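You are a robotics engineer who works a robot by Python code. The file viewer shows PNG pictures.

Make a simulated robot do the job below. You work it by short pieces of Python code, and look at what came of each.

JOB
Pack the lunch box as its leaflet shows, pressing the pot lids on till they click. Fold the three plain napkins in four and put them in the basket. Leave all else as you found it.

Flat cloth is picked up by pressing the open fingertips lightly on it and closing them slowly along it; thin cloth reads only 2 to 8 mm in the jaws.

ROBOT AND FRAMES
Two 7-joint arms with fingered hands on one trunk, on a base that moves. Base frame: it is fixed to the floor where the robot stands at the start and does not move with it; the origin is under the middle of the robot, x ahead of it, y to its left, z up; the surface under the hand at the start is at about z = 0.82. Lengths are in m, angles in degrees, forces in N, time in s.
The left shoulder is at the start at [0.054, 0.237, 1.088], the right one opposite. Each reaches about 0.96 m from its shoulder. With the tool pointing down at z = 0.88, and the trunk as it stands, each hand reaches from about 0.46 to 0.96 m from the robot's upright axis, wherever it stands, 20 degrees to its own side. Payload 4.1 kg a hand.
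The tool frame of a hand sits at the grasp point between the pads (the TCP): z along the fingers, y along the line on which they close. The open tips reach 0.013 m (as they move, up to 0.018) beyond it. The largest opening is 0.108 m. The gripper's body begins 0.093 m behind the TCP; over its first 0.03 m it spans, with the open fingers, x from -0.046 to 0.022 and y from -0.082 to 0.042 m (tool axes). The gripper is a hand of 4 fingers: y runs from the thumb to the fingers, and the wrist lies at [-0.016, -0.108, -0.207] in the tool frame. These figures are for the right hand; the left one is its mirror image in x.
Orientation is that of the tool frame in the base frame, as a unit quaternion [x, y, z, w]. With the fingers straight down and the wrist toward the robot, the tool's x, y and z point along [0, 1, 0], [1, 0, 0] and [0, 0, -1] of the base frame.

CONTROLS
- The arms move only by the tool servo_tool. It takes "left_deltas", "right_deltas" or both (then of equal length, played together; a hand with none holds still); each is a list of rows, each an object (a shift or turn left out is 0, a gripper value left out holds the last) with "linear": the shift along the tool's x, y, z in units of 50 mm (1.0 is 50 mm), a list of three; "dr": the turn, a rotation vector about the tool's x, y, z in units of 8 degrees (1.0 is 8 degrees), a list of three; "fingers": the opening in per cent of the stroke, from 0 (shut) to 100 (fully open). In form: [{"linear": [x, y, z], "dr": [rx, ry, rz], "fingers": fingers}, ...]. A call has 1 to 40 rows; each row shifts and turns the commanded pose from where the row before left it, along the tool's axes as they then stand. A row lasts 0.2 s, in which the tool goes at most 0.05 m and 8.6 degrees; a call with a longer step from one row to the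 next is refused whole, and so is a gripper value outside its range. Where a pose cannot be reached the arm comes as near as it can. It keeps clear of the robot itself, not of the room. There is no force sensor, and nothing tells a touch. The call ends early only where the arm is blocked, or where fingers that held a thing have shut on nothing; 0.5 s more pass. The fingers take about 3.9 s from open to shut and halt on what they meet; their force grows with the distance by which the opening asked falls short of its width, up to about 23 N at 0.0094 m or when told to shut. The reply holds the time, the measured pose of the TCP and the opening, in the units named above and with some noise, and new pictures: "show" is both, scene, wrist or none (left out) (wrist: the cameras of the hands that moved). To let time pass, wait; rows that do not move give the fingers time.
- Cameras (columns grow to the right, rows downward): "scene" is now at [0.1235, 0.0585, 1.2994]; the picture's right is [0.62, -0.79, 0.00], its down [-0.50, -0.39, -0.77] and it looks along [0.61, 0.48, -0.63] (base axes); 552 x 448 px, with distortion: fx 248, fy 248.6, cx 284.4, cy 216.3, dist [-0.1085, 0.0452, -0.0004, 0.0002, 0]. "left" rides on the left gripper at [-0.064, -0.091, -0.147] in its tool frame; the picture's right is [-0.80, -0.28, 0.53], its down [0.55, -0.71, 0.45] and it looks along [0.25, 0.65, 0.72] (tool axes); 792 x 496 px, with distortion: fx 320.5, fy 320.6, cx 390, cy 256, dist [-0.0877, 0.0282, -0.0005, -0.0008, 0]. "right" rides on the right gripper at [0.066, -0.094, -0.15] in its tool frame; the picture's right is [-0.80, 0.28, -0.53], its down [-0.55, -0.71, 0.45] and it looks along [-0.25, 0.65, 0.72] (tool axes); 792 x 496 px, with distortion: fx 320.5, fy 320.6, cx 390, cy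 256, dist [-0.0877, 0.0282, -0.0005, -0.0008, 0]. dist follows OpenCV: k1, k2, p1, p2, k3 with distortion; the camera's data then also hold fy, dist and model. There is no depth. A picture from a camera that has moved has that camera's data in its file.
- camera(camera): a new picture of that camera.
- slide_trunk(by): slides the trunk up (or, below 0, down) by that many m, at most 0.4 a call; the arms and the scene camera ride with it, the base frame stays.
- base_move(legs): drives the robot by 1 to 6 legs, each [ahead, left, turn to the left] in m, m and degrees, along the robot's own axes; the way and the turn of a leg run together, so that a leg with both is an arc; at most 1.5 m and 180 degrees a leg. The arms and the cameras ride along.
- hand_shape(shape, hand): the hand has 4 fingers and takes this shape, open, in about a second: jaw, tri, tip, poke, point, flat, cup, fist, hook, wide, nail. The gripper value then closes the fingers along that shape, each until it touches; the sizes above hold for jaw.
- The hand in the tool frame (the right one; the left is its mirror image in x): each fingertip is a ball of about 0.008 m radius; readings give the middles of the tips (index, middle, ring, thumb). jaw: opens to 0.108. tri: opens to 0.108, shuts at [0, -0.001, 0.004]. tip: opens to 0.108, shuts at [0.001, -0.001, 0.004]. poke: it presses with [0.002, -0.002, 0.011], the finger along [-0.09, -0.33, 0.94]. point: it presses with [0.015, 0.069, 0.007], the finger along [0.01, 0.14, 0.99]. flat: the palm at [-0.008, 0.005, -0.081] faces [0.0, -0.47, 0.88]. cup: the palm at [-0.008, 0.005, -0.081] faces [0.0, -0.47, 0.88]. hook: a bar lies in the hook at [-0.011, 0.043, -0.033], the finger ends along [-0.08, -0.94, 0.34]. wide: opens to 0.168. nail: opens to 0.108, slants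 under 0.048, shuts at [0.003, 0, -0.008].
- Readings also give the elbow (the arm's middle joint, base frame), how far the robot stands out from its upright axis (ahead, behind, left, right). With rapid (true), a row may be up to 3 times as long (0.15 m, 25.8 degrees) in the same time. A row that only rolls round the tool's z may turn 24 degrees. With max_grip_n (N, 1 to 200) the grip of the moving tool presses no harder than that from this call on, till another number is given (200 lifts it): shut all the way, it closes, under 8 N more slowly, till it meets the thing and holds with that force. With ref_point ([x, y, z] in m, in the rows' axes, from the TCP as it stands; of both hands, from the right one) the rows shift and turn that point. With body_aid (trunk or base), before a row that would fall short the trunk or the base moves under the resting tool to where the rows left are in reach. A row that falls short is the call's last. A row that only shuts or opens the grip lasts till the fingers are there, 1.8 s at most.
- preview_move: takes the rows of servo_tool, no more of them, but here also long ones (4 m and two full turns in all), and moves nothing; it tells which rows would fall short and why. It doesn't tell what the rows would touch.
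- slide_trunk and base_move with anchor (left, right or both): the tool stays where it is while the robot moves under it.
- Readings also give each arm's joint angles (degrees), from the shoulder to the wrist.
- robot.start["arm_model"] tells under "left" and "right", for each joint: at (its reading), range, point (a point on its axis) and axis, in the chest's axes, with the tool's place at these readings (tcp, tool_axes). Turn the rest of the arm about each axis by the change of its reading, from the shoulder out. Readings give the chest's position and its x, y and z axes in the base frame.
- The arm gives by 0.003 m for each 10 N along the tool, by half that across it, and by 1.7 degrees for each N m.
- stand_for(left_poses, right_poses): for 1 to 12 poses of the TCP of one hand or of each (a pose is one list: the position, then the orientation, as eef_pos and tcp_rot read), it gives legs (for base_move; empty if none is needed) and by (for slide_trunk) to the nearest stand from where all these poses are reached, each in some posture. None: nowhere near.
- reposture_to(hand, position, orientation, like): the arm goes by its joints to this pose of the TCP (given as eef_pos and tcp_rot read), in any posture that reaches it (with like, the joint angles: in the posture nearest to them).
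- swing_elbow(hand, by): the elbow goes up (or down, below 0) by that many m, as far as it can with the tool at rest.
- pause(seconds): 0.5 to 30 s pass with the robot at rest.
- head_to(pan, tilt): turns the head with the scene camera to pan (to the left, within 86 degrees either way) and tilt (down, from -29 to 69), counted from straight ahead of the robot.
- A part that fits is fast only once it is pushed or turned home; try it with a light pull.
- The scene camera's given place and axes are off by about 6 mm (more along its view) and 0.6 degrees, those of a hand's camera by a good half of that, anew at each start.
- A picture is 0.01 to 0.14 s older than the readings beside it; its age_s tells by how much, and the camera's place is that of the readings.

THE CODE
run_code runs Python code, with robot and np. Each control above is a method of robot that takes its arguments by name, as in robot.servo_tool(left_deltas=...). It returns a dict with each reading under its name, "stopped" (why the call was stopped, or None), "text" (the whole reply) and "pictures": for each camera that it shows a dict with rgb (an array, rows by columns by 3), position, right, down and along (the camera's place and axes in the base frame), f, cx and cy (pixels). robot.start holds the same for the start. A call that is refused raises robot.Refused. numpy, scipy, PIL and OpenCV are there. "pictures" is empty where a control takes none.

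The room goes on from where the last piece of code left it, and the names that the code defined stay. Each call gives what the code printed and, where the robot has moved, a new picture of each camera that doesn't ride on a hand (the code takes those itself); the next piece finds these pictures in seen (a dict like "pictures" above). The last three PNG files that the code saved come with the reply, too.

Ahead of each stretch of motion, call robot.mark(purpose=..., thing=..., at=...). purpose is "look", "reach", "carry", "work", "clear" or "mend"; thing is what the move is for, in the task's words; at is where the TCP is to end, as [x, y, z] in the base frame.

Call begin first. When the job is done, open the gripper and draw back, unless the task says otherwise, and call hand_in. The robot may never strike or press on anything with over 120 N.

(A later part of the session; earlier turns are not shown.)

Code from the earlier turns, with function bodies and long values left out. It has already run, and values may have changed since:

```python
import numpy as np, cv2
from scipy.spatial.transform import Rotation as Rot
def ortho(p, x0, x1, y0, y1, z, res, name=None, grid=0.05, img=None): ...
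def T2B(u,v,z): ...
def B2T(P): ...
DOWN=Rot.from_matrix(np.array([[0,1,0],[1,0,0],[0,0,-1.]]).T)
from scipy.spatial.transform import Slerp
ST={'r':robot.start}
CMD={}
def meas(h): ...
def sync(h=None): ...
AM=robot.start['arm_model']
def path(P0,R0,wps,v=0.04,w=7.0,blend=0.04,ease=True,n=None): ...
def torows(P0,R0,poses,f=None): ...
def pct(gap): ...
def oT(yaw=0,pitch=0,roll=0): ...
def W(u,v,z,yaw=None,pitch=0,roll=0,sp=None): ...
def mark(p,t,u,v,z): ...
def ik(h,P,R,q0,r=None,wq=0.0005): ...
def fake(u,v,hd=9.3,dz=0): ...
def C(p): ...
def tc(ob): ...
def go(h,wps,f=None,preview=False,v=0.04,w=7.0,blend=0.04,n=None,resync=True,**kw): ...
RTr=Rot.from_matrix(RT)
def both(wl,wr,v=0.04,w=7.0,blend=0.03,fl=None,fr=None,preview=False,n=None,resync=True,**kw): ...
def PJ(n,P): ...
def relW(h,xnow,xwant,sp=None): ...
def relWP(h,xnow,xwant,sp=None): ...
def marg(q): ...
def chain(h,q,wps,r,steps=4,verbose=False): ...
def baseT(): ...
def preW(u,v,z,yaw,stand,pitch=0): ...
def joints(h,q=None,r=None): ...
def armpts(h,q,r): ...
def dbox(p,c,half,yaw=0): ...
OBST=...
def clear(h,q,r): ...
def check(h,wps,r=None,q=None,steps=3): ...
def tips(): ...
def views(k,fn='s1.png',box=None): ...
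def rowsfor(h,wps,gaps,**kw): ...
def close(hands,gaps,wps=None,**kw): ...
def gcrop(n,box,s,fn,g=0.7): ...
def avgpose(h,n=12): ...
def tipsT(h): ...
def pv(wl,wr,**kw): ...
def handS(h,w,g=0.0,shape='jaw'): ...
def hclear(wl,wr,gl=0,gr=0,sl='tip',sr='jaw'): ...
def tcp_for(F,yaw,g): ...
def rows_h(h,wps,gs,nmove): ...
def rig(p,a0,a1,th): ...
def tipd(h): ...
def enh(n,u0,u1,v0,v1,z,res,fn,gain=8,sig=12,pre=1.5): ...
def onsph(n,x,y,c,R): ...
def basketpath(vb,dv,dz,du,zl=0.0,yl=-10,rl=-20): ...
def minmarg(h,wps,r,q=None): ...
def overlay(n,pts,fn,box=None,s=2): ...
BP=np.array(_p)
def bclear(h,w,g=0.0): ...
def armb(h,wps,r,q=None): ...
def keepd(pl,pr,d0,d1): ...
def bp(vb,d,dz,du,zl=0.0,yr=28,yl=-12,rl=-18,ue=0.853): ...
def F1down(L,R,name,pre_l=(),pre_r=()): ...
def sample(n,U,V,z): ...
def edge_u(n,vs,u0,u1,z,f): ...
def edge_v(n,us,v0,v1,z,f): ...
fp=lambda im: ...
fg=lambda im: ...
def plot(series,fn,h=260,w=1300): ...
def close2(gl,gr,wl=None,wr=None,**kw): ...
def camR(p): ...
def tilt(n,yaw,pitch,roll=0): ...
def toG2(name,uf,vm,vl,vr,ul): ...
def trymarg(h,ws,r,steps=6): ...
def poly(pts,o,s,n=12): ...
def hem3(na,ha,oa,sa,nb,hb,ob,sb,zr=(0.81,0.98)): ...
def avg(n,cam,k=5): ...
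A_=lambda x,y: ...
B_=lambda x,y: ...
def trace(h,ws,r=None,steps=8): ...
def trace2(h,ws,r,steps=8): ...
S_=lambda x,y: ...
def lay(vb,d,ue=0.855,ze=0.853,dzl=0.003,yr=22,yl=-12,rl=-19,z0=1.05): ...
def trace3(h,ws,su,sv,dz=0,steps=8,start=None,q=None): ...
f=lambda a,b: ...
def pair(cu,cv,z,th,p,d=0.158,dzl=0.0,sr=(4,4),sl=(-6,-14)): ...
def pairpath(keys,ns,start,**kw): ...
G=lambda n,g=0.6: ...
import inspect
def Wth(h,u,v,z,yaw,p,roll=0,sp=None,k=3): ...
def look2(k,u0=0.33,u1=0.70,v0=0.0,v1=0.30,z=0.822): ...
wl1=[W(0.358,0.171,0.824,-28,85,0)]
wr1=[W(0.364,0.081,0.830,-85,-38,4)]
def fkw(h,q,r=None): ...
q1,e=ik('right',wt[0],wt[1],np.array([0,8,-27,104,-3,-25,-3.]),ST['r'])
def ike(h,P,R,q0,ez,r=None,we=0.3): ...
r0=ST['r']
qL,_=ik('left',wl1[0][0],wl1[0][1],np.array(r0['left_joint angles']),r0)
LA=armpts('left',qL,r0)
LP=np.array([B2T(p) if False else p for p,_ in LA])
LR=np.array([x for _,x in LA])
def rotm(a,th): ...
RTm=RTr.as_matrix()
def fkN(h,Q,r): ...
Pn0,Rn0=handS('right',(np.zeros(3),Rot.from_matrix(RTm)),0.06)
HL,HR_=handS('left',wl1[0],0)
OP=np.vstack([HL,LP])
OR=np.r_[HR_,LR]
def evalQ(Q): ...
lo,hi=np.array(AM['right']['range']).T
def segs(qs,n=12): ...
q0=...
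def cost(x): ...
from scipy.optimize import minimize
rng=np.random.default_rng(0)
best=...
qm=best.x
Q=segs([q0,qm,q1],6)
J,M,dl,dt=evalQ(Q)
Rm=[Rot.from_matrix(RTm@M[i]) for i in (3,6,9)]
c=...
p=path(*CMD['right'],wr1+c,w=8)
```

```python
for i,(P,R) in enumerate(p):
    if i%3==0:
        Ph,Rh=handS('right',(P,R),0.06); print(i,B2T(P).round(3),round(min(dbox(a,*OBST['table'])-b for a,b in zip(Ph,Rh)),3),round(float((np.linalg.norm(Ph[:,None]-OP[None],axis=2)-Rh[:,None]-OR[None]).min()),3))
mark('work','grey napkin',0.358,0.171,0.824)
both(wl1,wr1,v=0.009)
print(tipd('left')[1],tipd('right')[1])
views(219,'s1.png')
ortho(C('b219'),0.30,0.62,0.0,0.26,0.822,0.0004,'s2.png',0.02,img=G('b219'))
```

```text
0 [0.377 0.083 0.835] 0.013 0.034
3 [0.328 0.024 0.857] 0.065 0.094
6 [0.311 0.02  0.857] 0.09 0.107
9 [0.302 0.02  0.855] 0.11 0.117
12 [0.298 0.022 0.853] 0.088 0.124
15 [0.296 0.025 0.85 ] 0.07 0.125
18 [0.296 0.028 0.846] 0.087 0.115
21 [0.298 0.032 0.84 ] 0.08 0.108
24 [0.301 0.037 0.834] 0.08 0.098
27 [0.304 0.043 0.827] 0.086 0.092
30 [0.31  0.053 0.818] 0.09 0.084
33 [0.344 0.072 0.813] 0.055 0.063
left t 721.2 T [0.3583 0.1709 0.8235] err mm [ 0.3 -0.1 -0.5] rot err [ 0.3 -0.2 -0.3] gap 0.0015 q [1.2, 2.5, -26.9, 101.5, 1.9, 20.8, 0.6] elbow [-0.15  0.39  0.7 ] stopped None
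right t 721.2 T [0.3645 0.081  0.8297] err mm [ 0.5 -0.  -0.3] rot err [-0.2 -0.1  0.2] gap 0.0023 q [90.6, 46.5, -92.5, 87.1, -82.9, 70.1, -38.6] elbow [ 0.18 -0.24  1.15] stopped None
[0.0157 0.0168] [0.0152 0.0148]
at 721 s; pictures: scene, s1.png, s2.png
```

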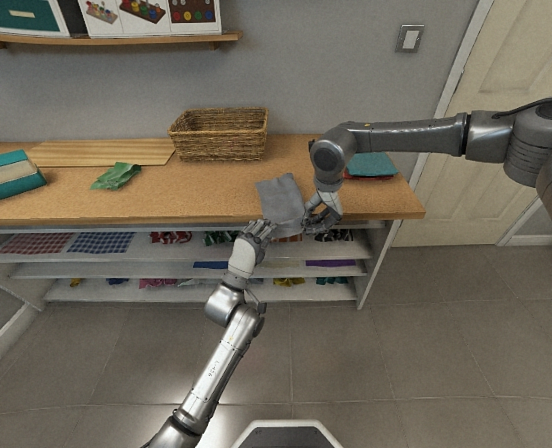

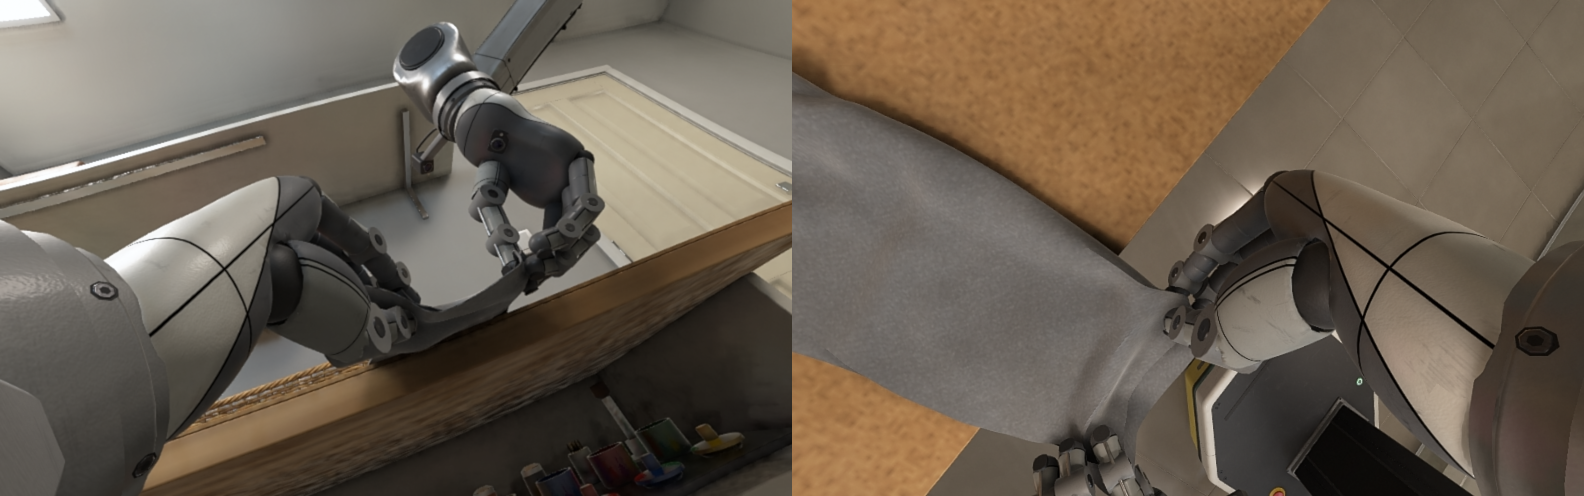

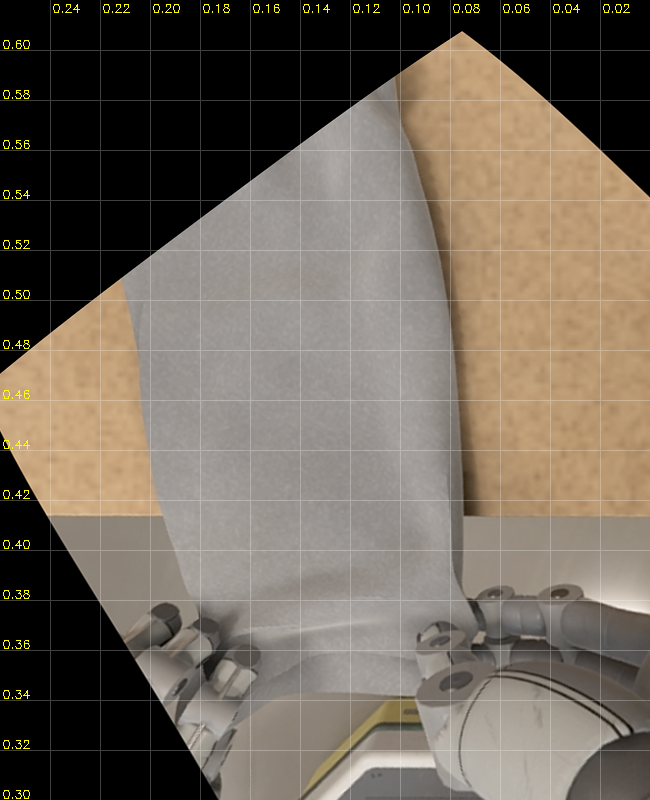

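```python
mark('clear','grey napkin',0.325,0.02,0.86)
close(['right'],[0.013,0.02,0.028,0.036,0.044],wps={'right':[W(0.364,0.066,0.832,-85,-38,4)]})
views(220,'s1.png')
```

```text
right t 722.7 T [0.3638 0.0659 0.8323] err mm [-0.2 -0.1  0.3] rot err [-0.3 -0.1  0.2] gap 0.0343 q [90.3, 48.6, -92.4, 88.0, -82.8, 70.3, -39.7] elbow [ 0.18 -0.26  1.16] stopped None
at 723 s; pictures: scene, s1.png
```

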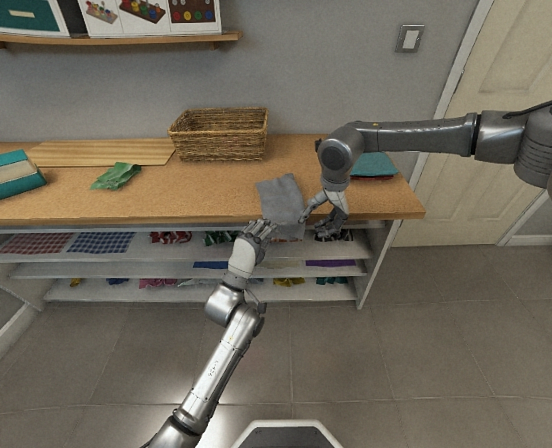

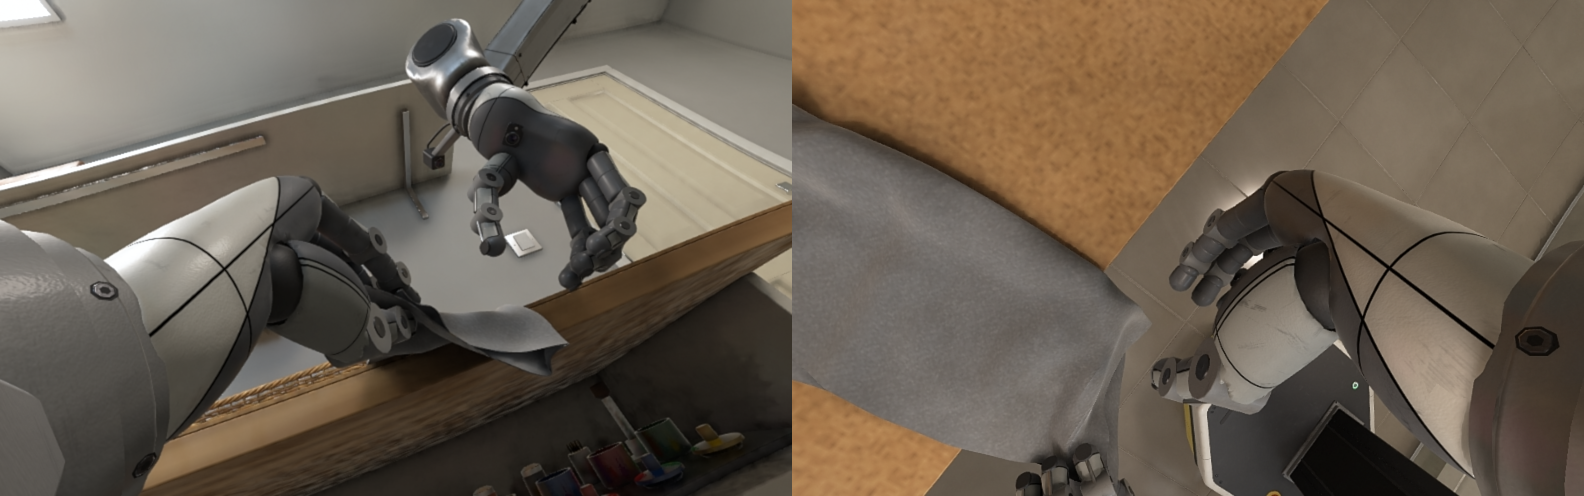

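```python
tc([('a220',567,343),('b220',1150-792,324)])
sync()
c=[W(0.33,0.025,0.858,-78,-28,2),(T2B(0.30,0.02,0.855),Rm[0],None),(T2B(0.295,0.025,0.85),Rm[1],None),(T2B(0.295,0.035,0.83),Rm[2],None),W(0.305,0.062,0.795,25,85,0)]
p=path(*CMD['right'],c,w=8); print(len(p))
mark('reach','grey napkin',0.305,0.062,0.795)
go('right',c,w=8,f=[None]*(len(p)-10)+[pct(0.08)]*10)
views(221,'s1.png'); print(tipsT('right'))
```

```text
[0.3622 0.0852 0.7732] [array([-1.3,  0.7]), array([ 1. , -0.4])]
32
right t 729.9 T [0.3045 0.0626 0.7947] err mm [-0.5  0.6 -0.3] rot err [ 0.4  0.4 -0.2] gap 0.0823 q [-1.6, 22.6, -38.6, 114.9, 50.5, 29.0, -39.8] elbow [-0.18 -0.22  0.72] stopped None
[[0.3083 0.0743 0.8417]
 [0.3159 0.0563 0.8418]
 [0.32   0.0399 0.8424]
 [0.3049 0.0575 0.7463]]
at 730 s; pictures: scene, s1.png
```

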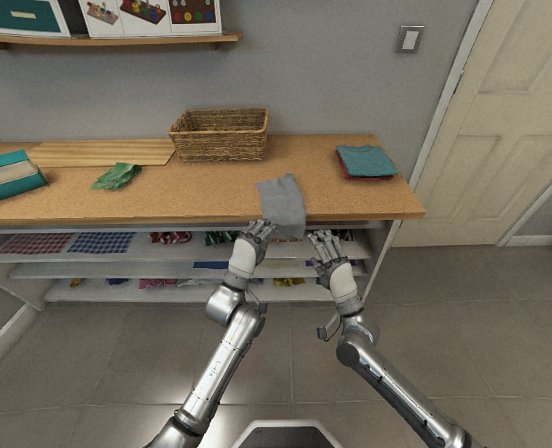

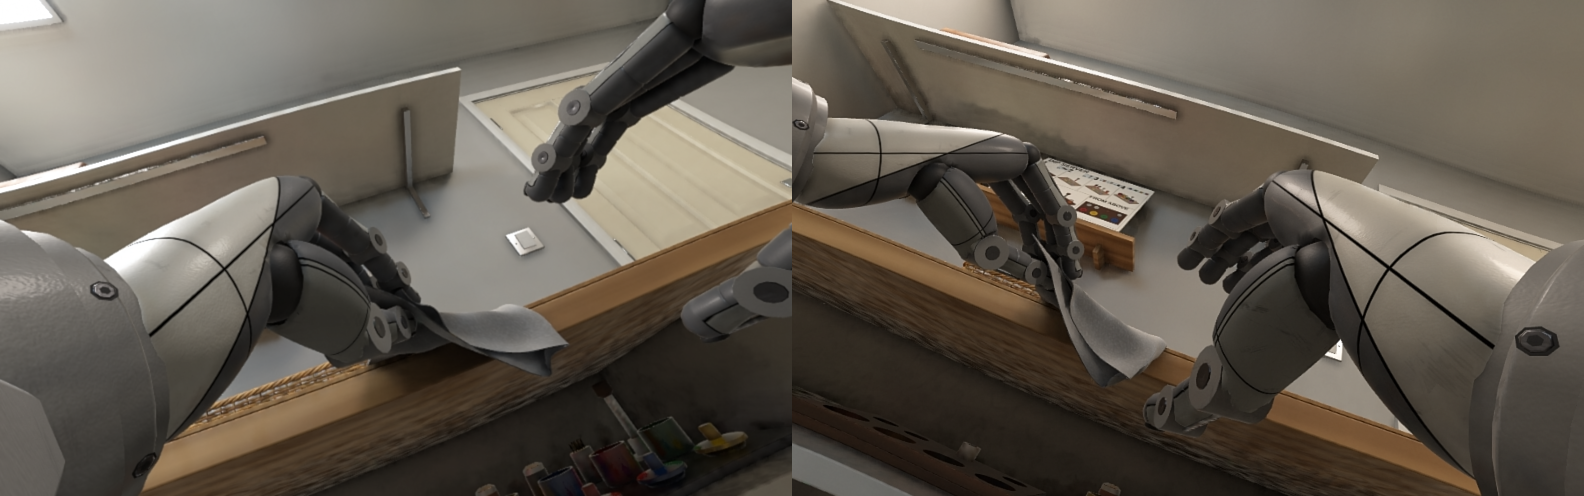

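```python
gcrop('a221',(390,270,590,400),6,'s1.png',0.7); gcrop('b221',(220,220,400,410),5,'s2.png',0.7)
tc([('a221',567,343),('b221',1129-792,377),('b220',1150-792,324)])
tc([('a221',550,375),('b221',1104-792,388)])
```

```text
[0.3618 0.0856 0.7711] [array([0.8, 4.2]), array([ 1.2, -3.1]), array([ 0.8, -0.5])]
[0.3716 0.0994 0.7606] [array([1.9, 4.2]), array([ 1.7, -3.3])]
at 730 s; pictures: s1.png, s2.png
```

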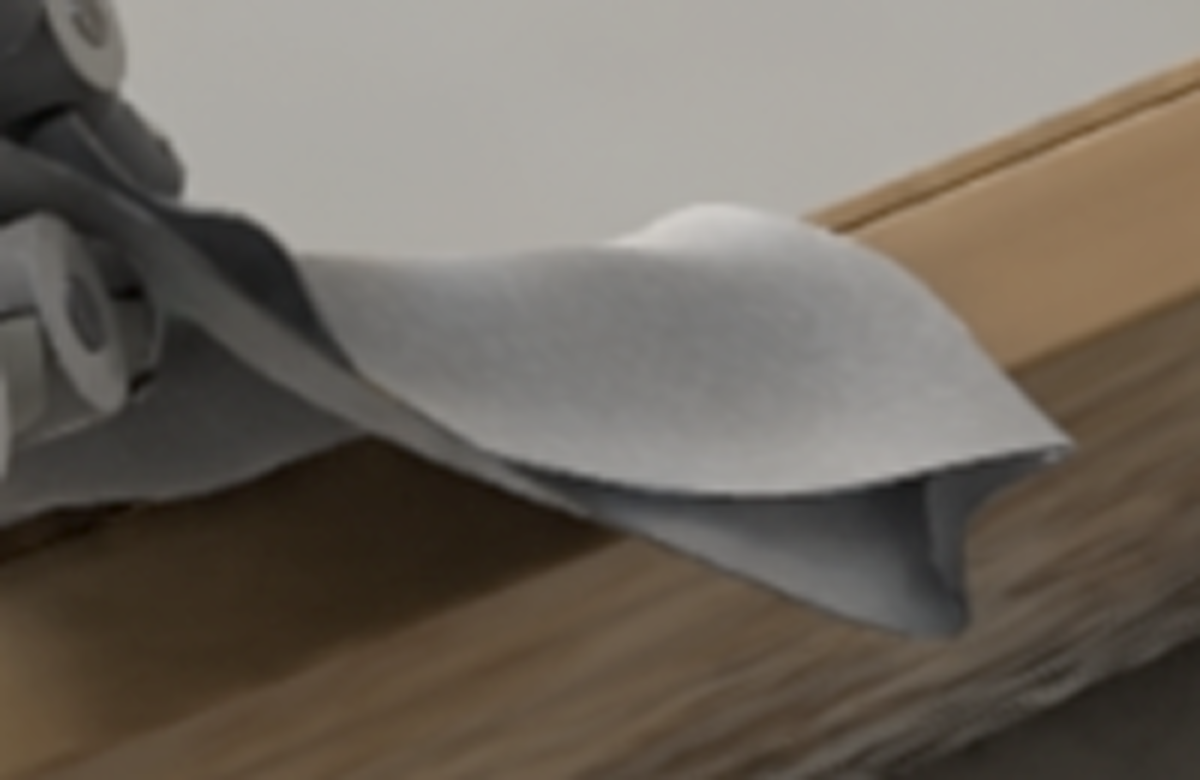

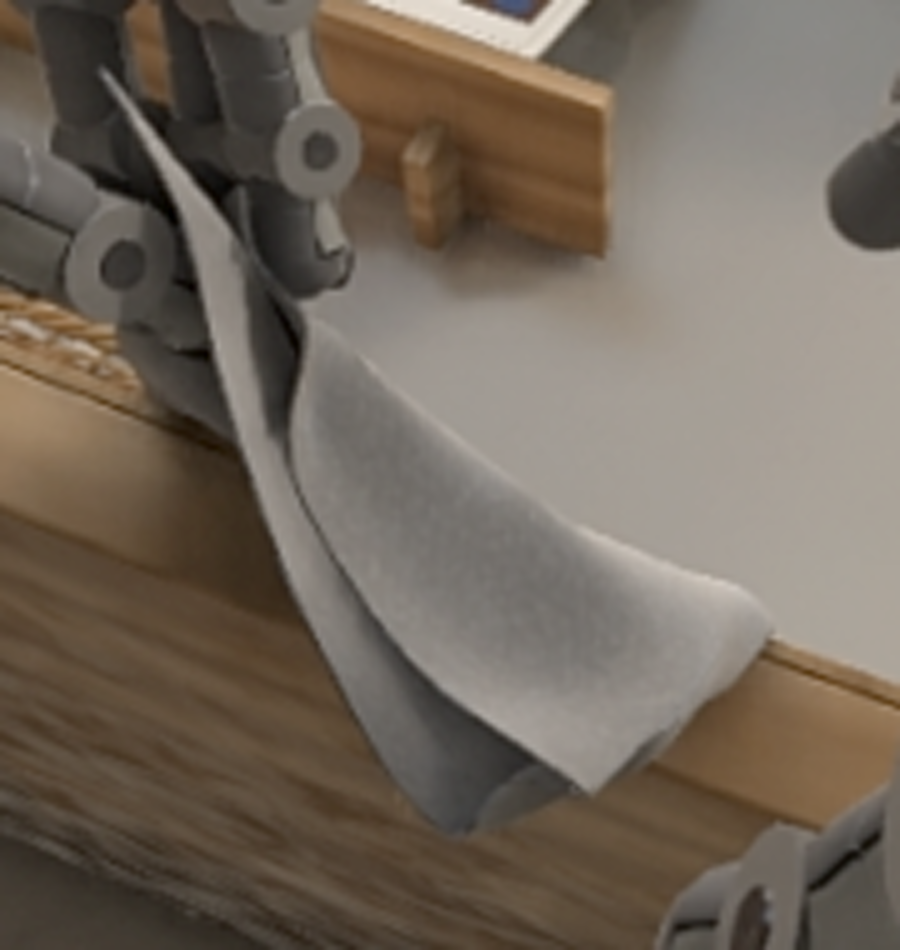

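```python
sync(); wl=(CMD['left'][0],CMD['left'][1])
wa=[W(0.335,0.078,0.790,25,85,0,0.02),W(0.396,0.106,0.790,25,85,0,0.025)]
wb=[W(0.390,0.102,0.806,25,85,0),W(0.372,0.094,0.822,25,85,0)]
print([hclear(wl,w,0,g,'jaw','jaw') for w,g in zip(wa+wb,(0.1,0.1,0.06,0.02))])
mark('reach','grey napkin',0.37,0.093,0.822)
go('right',wa,f=pct(0.10))
print(tipsT('right'))
close(['right'],[0.09,0.08,0.07,0.061,0.052,0.044,0.036,0.029,0.024],wps={'right':wb})
views(222,'s1.png'); print(tipsT('right'))
gcrop('s222',(230,160,350,270),8,'s2.png',0.8)
```

```text
[(0.056, 15, 16), (0.042, 15, 14), (0.043, 16, 15), (0.041, 16, 16)]
right t 731.6 T [0.3965 0.1059 0.79  ] err mm [ 0.5 -0.1  0. ] rot err [-0.   0.  -0.1] gap 0.0977 q [11.2, 15.9, -38.3, 99.6, 51.2, 29.5, -38.0] elbow [-0.09 -0.18  0.72] stopped None
[[0.4008 0.1181 0.8464]
 [0.4091 0.1005 0.8471]
 [0.4133 0.0838 0.8484]
 [0.3961 0.0987 0.7328]]
right t 733.9 T [0.3717 0.0937 0.822 ] err mm [-0.3 -0.3  0. ] rot err [ 0.1 -0.3 -0.2] gap 0.0263 q [6.8, 16.0, -34.6, 109.2, 53.4, 22.6, -42.4] elbow [-0.11 -0.18  0.72] stopped None
[[0.3726 0.104  0.8416]
 [0.3809 0.0874 0.8413]
 [0.385  0.0707 0.8431]
 [0.3734 0.0933 0.7997]]
at 734 s; pictures: scene, s1.png, s2.png
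```

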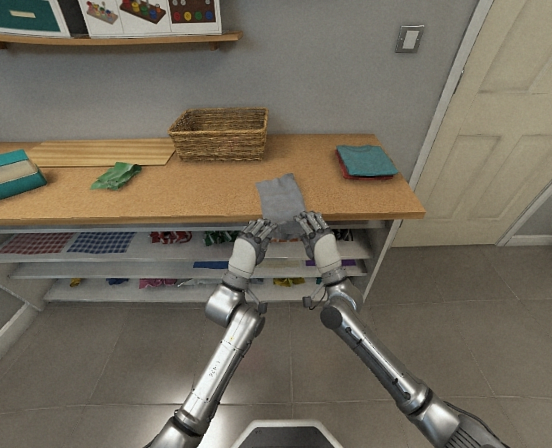

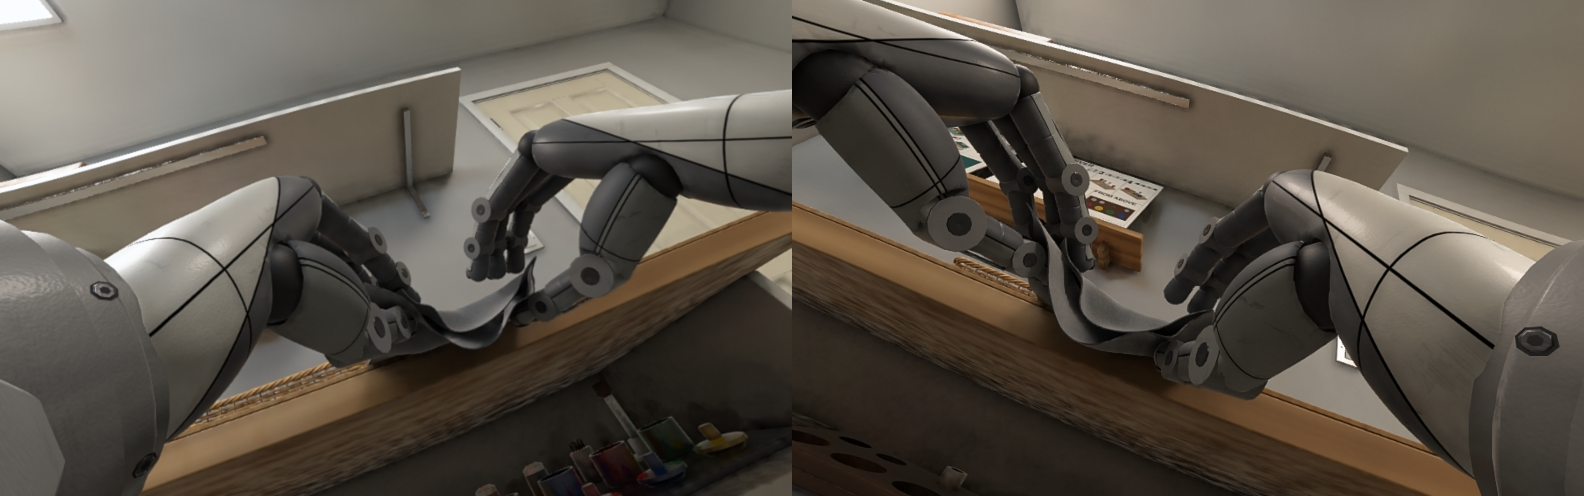

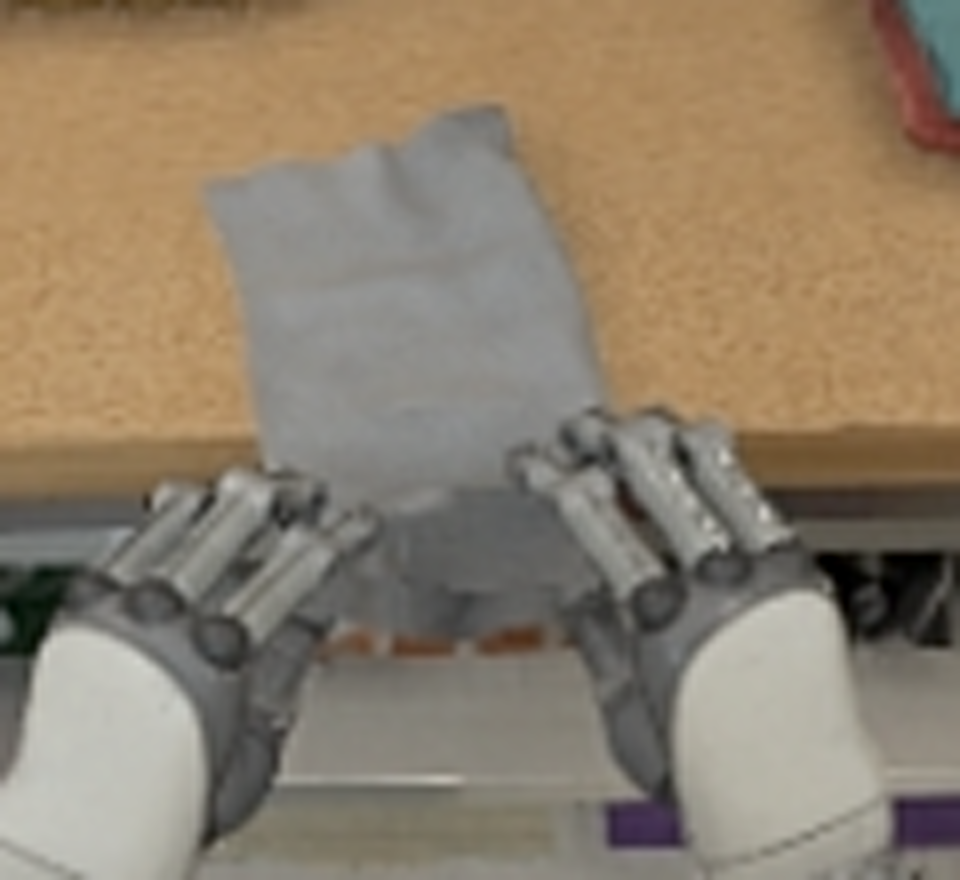

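```python
gcrop('a222',(390,220,620,380),5,'s1.png',0.65); gcrop('b222',(220,220,450,410),5,'s2.png',0.65)
for nm in ('a222','b222'):
    print(nm,[PJ(nm,p) for p in [np.array([0.3734,0.0933,0.7997]),np.array([0.345,0.085,0.815]),np.array([0.37,0.075,0.815])]])
```

```text
a222 [array([[522.85845293, 317.62269887]]), array([[533.22541469, 269.57131861]]), array([[535.42541823, 285.99774195]])]
b222 [array([[378.26930256, 359.01773066]]), array([[410.9855566 , 316.87951498]]), array([[420.24838295, 343.17934289]])]
at 734 s; pictures: s1.png, s2.png
```

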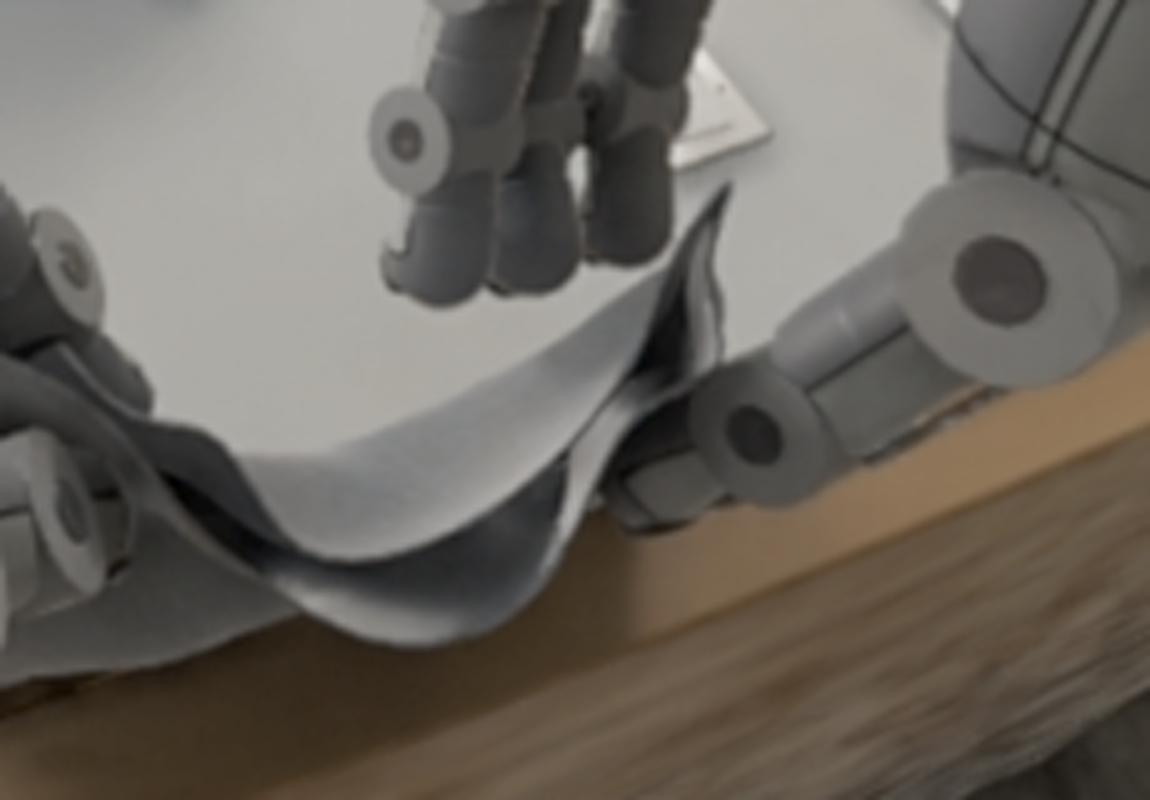

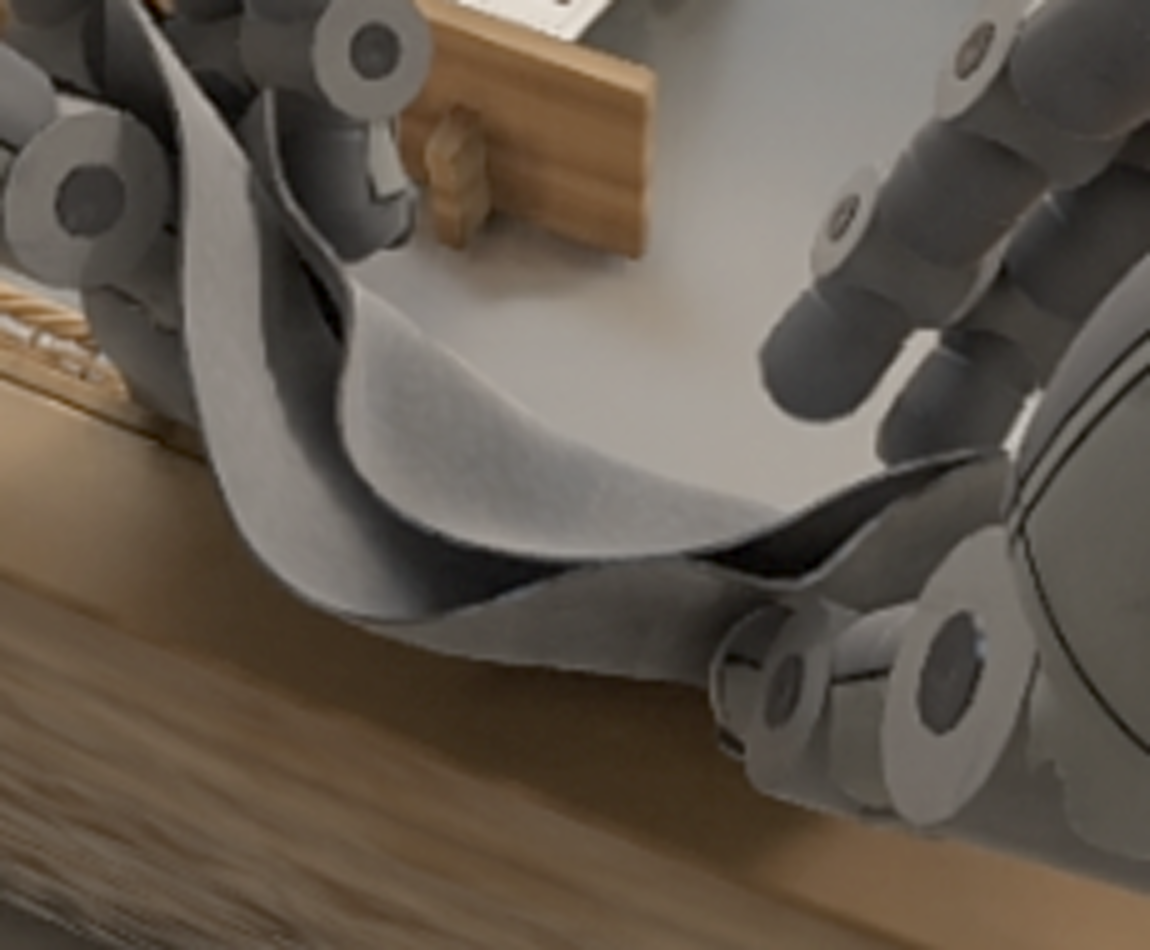

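```python
mark('reach','grey napkin',0.370,0.090,0.822)
close(['right'],[0.018,0.012,0.006,0.0,0.0],wps={'right':[W(0.370,0.090,0.822,25,85,0)]})
print(tipd('right'))
views(223,'s1.png')
```

```text
right t 735.9 T [0.3702 0.0902 0.8221] err mm [0.2 0.2 0.1] rot err [ 0.1 -0.3 -0.2] gap 0.0 q [6.5, 16.5, -34.5, 109.5, 53.4, 22.7, -42.1] elbow [-0.12 -0.19  0.72] stopped None
(array([[0.3708, 0.1007, 0.8267],
       [0.3806, 0.0838, 0.8272],
       [0.382 , 0.0659, 0.8233],
       [0.3729, 0.0922, 0.8122]]), array([0.0169, 0.0188]))
at 737 s; pictures: scene, s1.png
```

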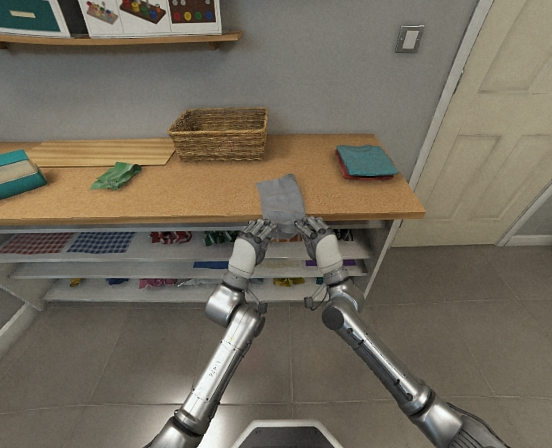

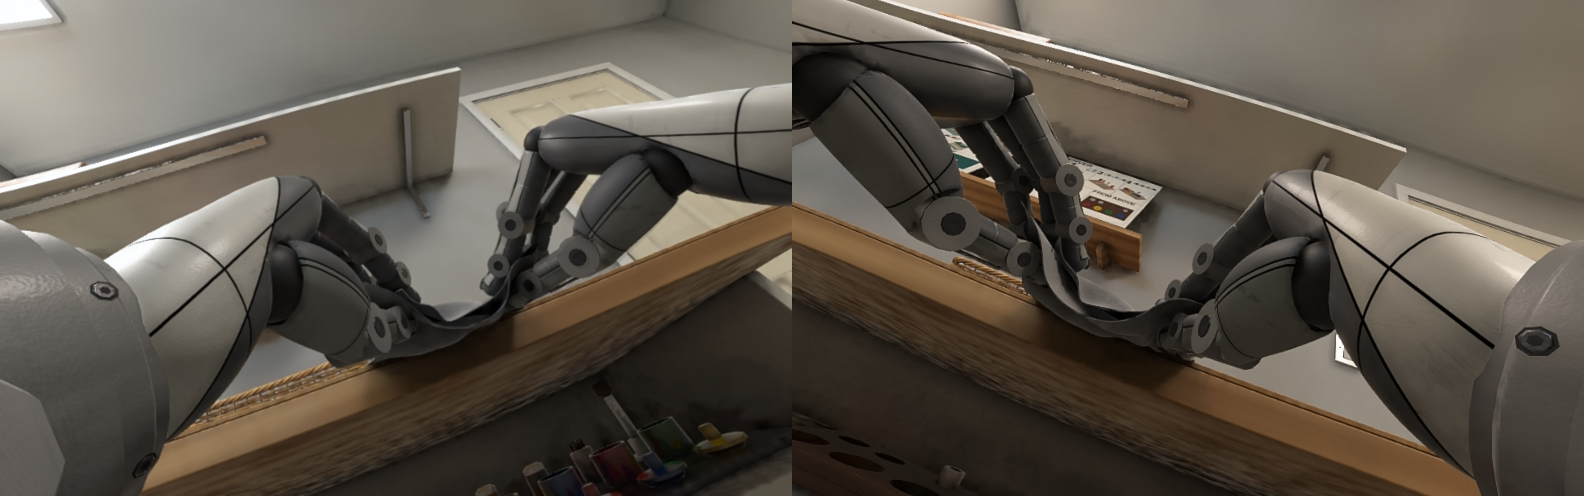

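```python
print(np.degrees((oT(0,85,-28).inv()*oT(-28,85,0)).magnitude()))
for yl,pl_,rl in [(0,0,0),(0,0,-8),(0,0,-15),(-10,0,-8),(-10,-8,-8),(-10,0,-15),(10,0,-10),(0,8,-10)]:
    best=None
    for v in np.arange(0.50,0.43,-0.002):
        w=W(0.855,v,0.856,yl,pl_,rl); c=min(bclear('left',w,0)[0],bclear('left',w,0.026)[0])
        if c>=0.008: best=v;break
    if best is None: print(yl,pl_,rl,'none',bclear('left',w,0.026)); continue
    out=[]
    for yr,rr in [(0,20),(0,25),(0,30),(10,15),(10,20),(10,25),(20,15)]:
        out.append((yr,rr,hclear(w,W(0.855,best-0.09,0.856,yr,3,rr),0.026,0.026,'jaw','jaw')[0]))
    print(yl,pl_,rl,round(best,3),bclear('left',w,0.026),out)
```

```text
39.39889463610048
0 0 0 0.472 (0.009, 22, 0.09) [(0, 20, -0.031), (0, 25, -0.02), (0, 30, -0.006), (10, 15, -0.027), (10, 20, -0.015), (10, 25, -0.002), (20, 15, -0.01)]
0 0 -8 0.468 (0.008, 8, 0.094) [(0, 20, -0.014), (0, 25, 0.001), (0, 30, 0.015), (10, 15, -0.008), (10, 20, 0.006), (10, 25, 0.02), (20, 15, 0.011)]
0 0 -15 0.456 (0.009, 8, 0.1) [(0, 20, 0.007), (0, 25, 0.021), (0, 30, 0.036), (10, 15, 0.012), (10, 20, 0.026), (10, 25, 0.04), (20, 15, 0.032)]
-10 0 -8 none (0.006, 22, 0.09)
-10 -8 -8 none (0.001, 22, 0.07)
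-10 0 -15 none (0.004, 22, 0.096)
10 0 -10 0.46 (0.009, 22, 0.098) [(0, 20, -0.02), (0, 25, -0.007), (0, 30, 0.006), (10, 15, -0.014), (10, 20, -0.003), (10, 25, 0.01), (20, 15, 0.003)]
0 8 -10 0.464 (0.009, 8, 0.123) [(0, 20, -0.006), (0, 25, 0.007), (0, 30, 0.021), (10, 15, -0.003), (10, 20, 0.011), (10, 25, 0.026), (20, 15, 0.016)]
at 737 s; pictures: none, as the robot has not moved
```

```python
def W2(u,v,z,p,s,yaw=0,sp=None): return (T2B(u,v,z),Rot.from_euler('z',yaw+9.3,degrees=True)*Rot.from_euler('y',-p,degrees=True)*Rot.from_euler('x',s,degrees=True)*DOWN,sp)
print(np.degrees((W2(0,0,0,85,-28)[1].inv()*oT(-28,85,0)).magnitude()))
def rib(u,vc,z,p,sl=-24,sr=24,d=0.09,yr=0,yl=0,du=0,dzl=0,sp=None): return W2(u+du/2,vc+d/2,z+dzl,p,sl,yl,sp),W2(u-du/2,vc-d/2,z,p,sr,yr,sp)
liftk=[rib(0.385,0.133,0.88,80,-27,25,0.086,du=-0.008),rib(0.45,0.14,1.0,65),rib(0.54,0.15,1.10,55),rib(0.55,0.15,1.21,55)]
def runq(h,ws,r,q,prev,steps=6):
    out=[]
    for w in ws:
        m=99;em=0
        for t in np.linspace(0,1,steps+1)[1:]:
            q,e=ik(h,prev[0]+(w[0]-prev[0])*t,Slerp([0,1],Rot.concatenate([prev[1],w[1]]))(t),q,r); m=min(m,marg(q)); em=max(em,e)
        prev=w; pts=armpts(h,q,r); J,_=joints(h,q,r)
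        out.append((round(m),round(float(em),2),q.round().astype(int).tolist(),J[3].round(2).tolist(),round(float(min(np.linalg.norm(BP-p,axis=1).min()-rad-0.007 for p,rad in pts)),3),round(float(min(dbox(p,*OBST['shelf'])-rad for p,rad in pts)),3),bclear(h,w,0)))
    return out,q
vc=0.416
zig=[rib(0.75,vc,1.205,58,-22,24),rib(0.78,vc,1.12,60,-22,24),rib(0.878,vc,1.09,60,-22,24),rib(0.86,vc,1.05,52,-20,24),rib(0.80,vc,0.99,35,-16,24),rib(0.765,vc,0.95,20,-13,23,yr=5),rib(0.80,vc,0.915,10,-12,22,yr=8),rib(0.856,vc,0.862,4,-12,22,yr=10)]
b0=baseT()
for su in (0.055,0.0):
  for i,h in enumerate(('left','right')):
    o,q=runq(h,[k[i] for k in liftk],ST['r'],np.array(ST['r'][h+'_joint angles']),meas(h))
    if su==0.055:
        for x in o: print(h,x)
    r=fake(su,vc); prev=(liftk[-1][i][0]+T2B(su-b0[0],vc-b0[1],0),liftk[-1][i][1]); print('after drive',B2T(prev[0]).round(3))
    o,q=runq(h,[k[i] for k in zig],r,q,prev)
    for x in o: print(su,h,x)
print([hclear(a,b,0,0,'jaw','jaw')[0] for a,b in liftk+zig])
```

```text
2.4184962738209617
left (21, 0.0, [4, -2, -23, 109, 2, 5, 3], [-0.13, 0.36, 0.7], 0.44, 0.641, (0.298, 24, 0.501))
left (15, 0.0, [24, -8, -12, 115, -3, -36, 11], [-0.01, 0.31, 0.75], 0.374, 0.516, (0.23, 24, 0.376))
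left (16, 0.0, [49, -3, -2, 102, 2, -54, 18], [0.12, 0.32, 0.85], 0.324, 0.393, (0.199, 24, 0.252))
left (21, 0.0, [63, 1, 1, 98, 4, -62, 21], [0.18, 0.32, 0.93], 0.38, 0.377, (0.283, 24, 0.232))
after drive [0.86  0.469 1.21 ]
0.055 left (19, 0.0, [56, -4, -5, 118, -4, -74, 21], [0.45, 0.57, 0.88], 0.149, 0.18, (0.234, 9, 0.03))
0.055 left (18, 0.0, [44, -5, -8, 115, -5, -58, 19], [0.41, 0.58, 0.82], 0.157, 0.162, (0.144, 9, 0.03))
0.055 left (18, 0.0, [49, -3, -4, 95, -1, -42, 18], [0.43, 0.59, 0.85], 0.084, 0.094, (0.09, 4, 0.029))
0.055 left (18, 0.0, [46, -5, -5, 98, -4, -51, 20], [0.42, 0.58, 0.83], 0.091, 0.118, (0.089, 4, 0.062))
0.055 left (15, 0.0, [43, -8, -7, 106, -8, -74, 21], [0.4, 0.56, 0.82], 0.092, 0.159, (0.052, 9, 0.114))
0.055 left (13, 0.0, [45, -10, -7, 107, -8, -91, 22], [0.4, 0.55, 0.83], 0.095, 0.168, (0.021, 11, 0.147))
0.055 left (14, 0.0, [50, -8, -3, 94, -4, -93, 23], [0.42, 0.55, 0.85], 0.065, 0.126, (0.022, 9, 0.125))
0.055 left (15, 0.0, [55, -5, -1, 75, 0, -84, 24], [0.45, 0.56, 0.88], 0.03, 0.108, (0.01, 8, 0.104))
right (21, 0.0, [4, -2, -17, 117, 51, -6, -45], [-0.13, -0.07, 0.7], 0.474, 0.684, (0.319, 24, 0.532))
right (0, 0.0, [26, -23, 0, 118, 11, -42, -16], [-0.02, 0.06, 0.77], 0.413, 0.57, (0.262, 20, 0.418))
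right (0, 0.0, [54, -19, 12, 101, 0, -56, -2], [0.1, 0.07, 0.87], 0.364, 0.456, (0.227, 12, 0.303))
right (5, 0.0, [68, -14, 16, 95, -2, -63, 4], [0.15, 0.06, 0.95], 0.415, 0.441, (0.3, 12, 0.285))
after drive [0.86  0.379 1.21 ]
0.055 right (3, 0.0, [60, -20, 10, 118, -6, -75, 2], [0.42, 0.36, 0.9], 0.175, 0.177, (0.234, 9, 0.029))
0.055 right (1, 0.0, [48, -22, 8, 115, -1, -60, -4], [0.38, 0.35, 0.85], 0.155, 0.16, (0.143, 9, 0.03))
0.055 right (2, 0.0, [52, -16, 13, 96, 5, -46, -6], [0.42, 0.32, 0.87], 0.086, 0.094, (0.088, 4, 0.03))
0.055 right (4, 0.0, [50, -19, 13, 99, 2, -54, -3], [0.4, 0.33, 0.86], 0.081, 0.117, (0.083, 4, 0.063))
0.055 right (0, 0.0, [47, -23, 12, 107, -5, -73, 2], [0.38, 0.35, 0.84], 0.083, 0.16, (0.05, 9, 0.117))
0.055 right (0, 0.0, [48, -22, 14, 107, -4, -91, 3], [0.38, 0.35, 0.85], 0.081, 0.166, (0.02, 10, 0.15))
0.055 right (2, 0.0, [54, -17, 18, 93, 0, -93, 5], [0.42, 0.33, 0.87], 0.054, 0.123, (0.024, 9, 0.12))
0.055 right (7, 0.0, [59, -11, 20, 73, 5, -84, 5], [0.45, 0.3, 0.9], 0.033, 0.11, (0.013, 22, 0.109))
after drive [0.805 0.469 1.21 ]
0.0 left (21, 0.0, [58, -2, -3, 108, -2, -66, 21], [0.41, 0.58, 0.9], 0.18, 0.18, (0.234, 9, 0.03))
0.0 left (19, 0.0, [48, -4, -5, 104, -3, -51, 19], [0.37, 0.58, 0.84], 0.157, 0.162, (0.144, 9, 0.03))
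0.0 left (20, 0.0, [55, -1, -1, 82, 1, -35, 17], [0.4, 0.59, 0.88], 0.093, 0.094, (0.09, 4, 0.029))
0.0 left (20, 0.0, [52, -3, -2, 86, -2, -44, 19], [0.39, 0.58, 0.86], 0.091, 0.118, (0.089, 4, 0.062))
0.0 left (16, 0.0, [48, -7, -3, 95, -6, -68, 21], [0.37, 0.56, 0.84], 0.092, 0.159, (0.052, 9, 0.114))
0.0 left (15, 0.0, [50, -8, -3, 95, -6, -84, 22], [0.37, 0.55, 0.85], 0.095, 0.168, (0.021, 11, 0.147))
0.0 left (15, 0.0, [56, -6, 0, 81, -2, -85, 23], [0.4, 0.56, 0.88], 0.065, 0.126, (0.022, 9, 0.125))
0.0 left (17, 0.0, [63, -3, 1, 57, 3, -74, 24], [0.42, 0.56, 0.93], 0.03, 0.108, (0.01, 8, 0.104))
after drive [0.805 0.379 1.21 ]
0.0 right (6, 0.0, [63, -17, 13, 108, -3, -67, 2], [0.39, 0.34, 0.92], 0.202, 0.177, (0.234, 9, 0.029))
0.0 right (5, 0.0, [52, -18, 11, 105, 2, -54, -4], [0.35, 0.34, 0.86], 0.155, 0.16, (0.143, 9, 0.03))
0.0 right (6, 0.0, [58, -12, 15, 83, 8, -39, -6], [0.39, 0.31, 0.89], 0.086, 0.094, (0.088, 4, 0.03))
0.0 right (8, 0.0, [56, -15, 16, 86, 5, -47, -3], [0.38, 0.32, 0.88], 0.081, 0.117, (0.083, 4, 0.063))
0.0 right (4, 0.0, [52, -19, 16, 95, -3, -67, 3], [0.35, 0.34, 0.87], 0.083, 0.16, (0.05, 9, 0.117))
0.0 right (4, 0.0, [54, -19, 18, 95, -1, -84, 4], [0.36, 0.34, 0.87], 0.081, 0.166, (0.02, 10, 0.15))
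0.0 right (5, 0.0, [60, -13, 20, 80, 2, -85, 5], [0.39, 0.31, 0.9], 0.054, 0.123, (0.024, 9, 0.12))
0.0 right (11, 0.0, [67, -6, 21, 54, 8, -74, 5], [0.43, 0.28, 0.95], 0.039, 0.11, (0.013, 22, 0.109))
[0.049, 0.047, 0.047, 0.047, 0.041, 0.041, 0.041, 0.035, 0.023, 0.025, 0.023, 0.025]
at 737 s; pictures: none, as the robot has not moved
```

```python
def runq(h,ws,r,q,prev,steps=6):
    out=[]
    for w in ws:
        m=99;em=0;tb=9
        for t in np.linspace(0,1,steps+1)[1:]:
            q,e=ik(h,prev[0]+(w[0]-prev[0])*t,Slerp([0,1],Rot.concatenate([prev[1],w[1]]))(t),q,r); m=min(m,marg(q)); em=max(em,e)
            tb=min(tb,min(dbox(p,*OBST['table'])-rad for p,rad in armpts(h,q,r)))
        prev=w; pts=armpts(h,q,r); J,_=joints(h,q,r)
        out.append((round(m),round(float(em),2),q.round().astype(int).tolist(),J[3].round(2).tolist(),'tb',round(float(tb),3),'bk',round(float(min(np.linalg.norm(BP-p,axis=1).min()-rad-0.007 for p,rad in pts)),3),'sh',round(float(min(dbox(p,*OBST['shelf'])-rad for p,rad in pts)),3)))
    return out,q
liftk=[rib(0.38,0.133,0.88,80,-27,25,0.086,du=-0.008),rib(0.42,0.14,0.99,66),rib(0.44,0.142,1.09,56)]
su=0.02; dz=0.12
for sw in (0,0.1):
  for i,h in enumerate(('left','right')):
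    q=np.array(ST['r'][h+'_joint angles']); P,R=meas(h)
    if sw:
        z0=joints(h,q,ST['r'])[0][3][2]
        for ez in np.linspace(z0,z0+sw,5): q,e=ike(h,P,R,q,ez)
    o,q=runq(h,[k[i] for k in liftk],ST['r'],q,meas(h)); print(sw,h,o[0]);print(sw,h,o[-1])
    r=fake(su,vc,dz=dz); prev=(liftk[-1][i][0]+T2B(su-b0[0],vc-b0[1],dz),liftk[-1][i][1]); print('after drive',B2T(prev[0]).round(3))
    o,q=runq(h,[k[i] for k in zig],r,q,prev)
    for x in o[1::2]: print('   ',x)
print(ST['r']['chest position'])
```

```text
0 left (21, 0.0, [4, -2, -23, 110, 1, 4, 3], [-0.13, 0.36, 0.7], 'tb', 0.15, 'bk', 0.445, 'sh', 0.645)
0 left (14, 0.0, [39, -8, -8, 121, -4, -63, 17], [0.07, 0.29, 0.8], 'tb', 0.2, 'bk', 0.41, 'sh', 0.494)
after drive [0.715 0.461 1.21 ]
    (15, 0.0, [33, -8, -8, 106, -4, -39, 14], [0.31, 0.58, 0.9], 'tb', 0.061, 'bk', 0.157, 'sh', 0.162)
    (15, 0.0, [39, -8, -2, 86, -3, -33, 14], [0.35, 0.57, 0.92], 'tb', 0.062, 'bk', 0.091, 'sh', 0.118)
    (9, 0.0, [35, -14, -4, 95, -11, -71, 17], [0.32, 0.54, 0.91], 'tb', 0.061, 'bk', 0.095, 'sh', 0.168)
    (13, 0.0, [53, -7, 2, 56, -2, -64, 22], [0.4, 0.56, 0.99], 'tb', 0.079, 'bk', 0.03, 'sh', 0.108)
0 right (20, 0.0, [3, -3, -17, 118, 50, -6, -45], [-0.13, -0.07, 0.7], 'tb', 0.145, 'bk', 0.478, 'sh', 0.688)
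0 right (0, 0.0, [42, -22, 3, 121, -3, -65, -1], [0.05, 0.08, 0.83], 'tb', 0.2, 'bk', 0.446, 'sh', 0.549)
after drive [0.715 0.371 1.21 ]
    (3, 0.0, [34, -19, 3, 107, 7, -43, -7], [0.3, 0.32, 0.91], 'tb', 0.081, 'bk', 0.155, 'sh', 0.16)
    (8, 0.0, [42, -15, 9, 88, 9, -37, -6], [0.34, 0.3, 0.94], 'tb', 0.075, 'bk', 0.079, 'sh', 0.117)
    (3, 0.0, [38, -19, 11, 97, 2, -73, 2], [0.32, 0.32, 0.92], 'tb', 0.077, 'bk', 0.081, 'sh', 0.166)
    (10, 0.0, [56, -7, 15, 54, 12, -65, 3], [0.42, 0.27, 1.0], 'tb', 0.088, 'bk', 0.039, 'sh', 0.108)
0.1 left (21, 0.0, [4, -2, -23, 110, 4, 4, 1], [-0.13, 0.36, 0.7], 'tb', 0.15, 'bk', 0.445, 'sh', 0.645)
0.1 left (13, 0.0, [40, -9, -7, 121, -4, -64, 15], [0.07, 0.29, 0.8], 'tb', 0.2, 'bk', 0.41, 'sh', 0.494)
after drive [0.715 0.461 1.21 ]
    (14, 0.0, [33, -9, -7, 106, -3, -39, 12], [0.31, 0.57, 0.9], 'tb', 0.063, 'bk', 0.157, 'sh', 0.162)
    (14, 0.0, [40, -9, -1, 86, -2, -33, 12], [0.35, 0.57, 0.92], 'tb', 0.063, 'bk', 0.091, 'sh', 0.118)
    (8, 0.0, [36, -15, -2, 95, -11, -71, 16], [0.32, 0.53, 0.91], 'tb', 0.063, 'bk', 0.095, 'sh', 0.168)
    (12, 0.0, [53, -8, 4, 56, -3, -64, 21], [0.4, 0.55, 0.99], 'tb', 0.08, 'bk', 0.03, 'sh', 0.108)
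0.1 right (23, 0.0, [27, 38, -50, 121, 108, 44, -73], [0.0, -0.3, 0.81], 'tb', 0.145, 'bk', 0.478, 'sh', 0.688)
0.1 right (0, 3.02, [125, 50, -127, 123, 164, 69, -22], [0.12, -0.21, 1.34], 'tb', 0.2, 'bk', 0.44, 'sh', 0.553)
after drive [0.715 0.371 1.21 ]
    (0, 1.9, [92, 51, -95, 111, 162, 63, -49], [0.44, 0.01, 1.29], 'tb', 0.229, 'bk', 0.145, 'sh', 0.16)
    (0, 0.0, [89, 43, -97, 90, 164, 49, -44], [0.47, 0.05, 1.25], 'tb', 0.189, 'bk', 0.067, 'sh', 0.117)
    (0, 2.24, [117, 23, -147, 98, 164, 37, 17], [0.46, 0.2, 1.38], 'tb', 0.2, 'bk', 0.076, 'sh', 0.162)
    (2, 0.0, [97, 21, -132, 59, 147, -3, 21], [0.49, 0.19, 1.25], 'tb', 0.144, 'bk', 0.045, 'sh', 0.112)
[-0.2736, 0.1015, 1.082]
at 737 s; pictures: none, as the robot has not moved
```

```python
mark('carry','grey napkin',0.44,0.187,1.09)
both([k[0] for k in liftk],[k[1] for k in liftk],v=0.022,w=5,blend=0.04)
print(tipd('left')[1],tipd('right')[1])
views(224,'s1.png')
gcrop('s224',(180,90,400,290),4.5,'s2.png',0.8)
```

```text
left t 740.9 T [0.4392 0.188  1.0906] err mm [-0.8  1.   0.6] rot err [-0.1 -0.1 -0.3] gap 0.0013 q [41.0, 12.9, -22.5, 121.5, -6.2, -61.5, 43.4] elbow [0.1  0.42 0.82] stopped None
right t 740.9 T [0.4407 0.0989 1.0903] err mm [0.7 1.9 0.3] rot err [-0.   0.   0.3] gap 0.0 q [41.8, 14.2, -23.9, 120.7, -5.9, -60.8, 45.3] elbow [ 0.1  -0.14  0.82] stopped None
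[0.0157 0.017 ] [0.0148 0.0158]
at 743 s; pictures: scene, s1.png, s2.png
```

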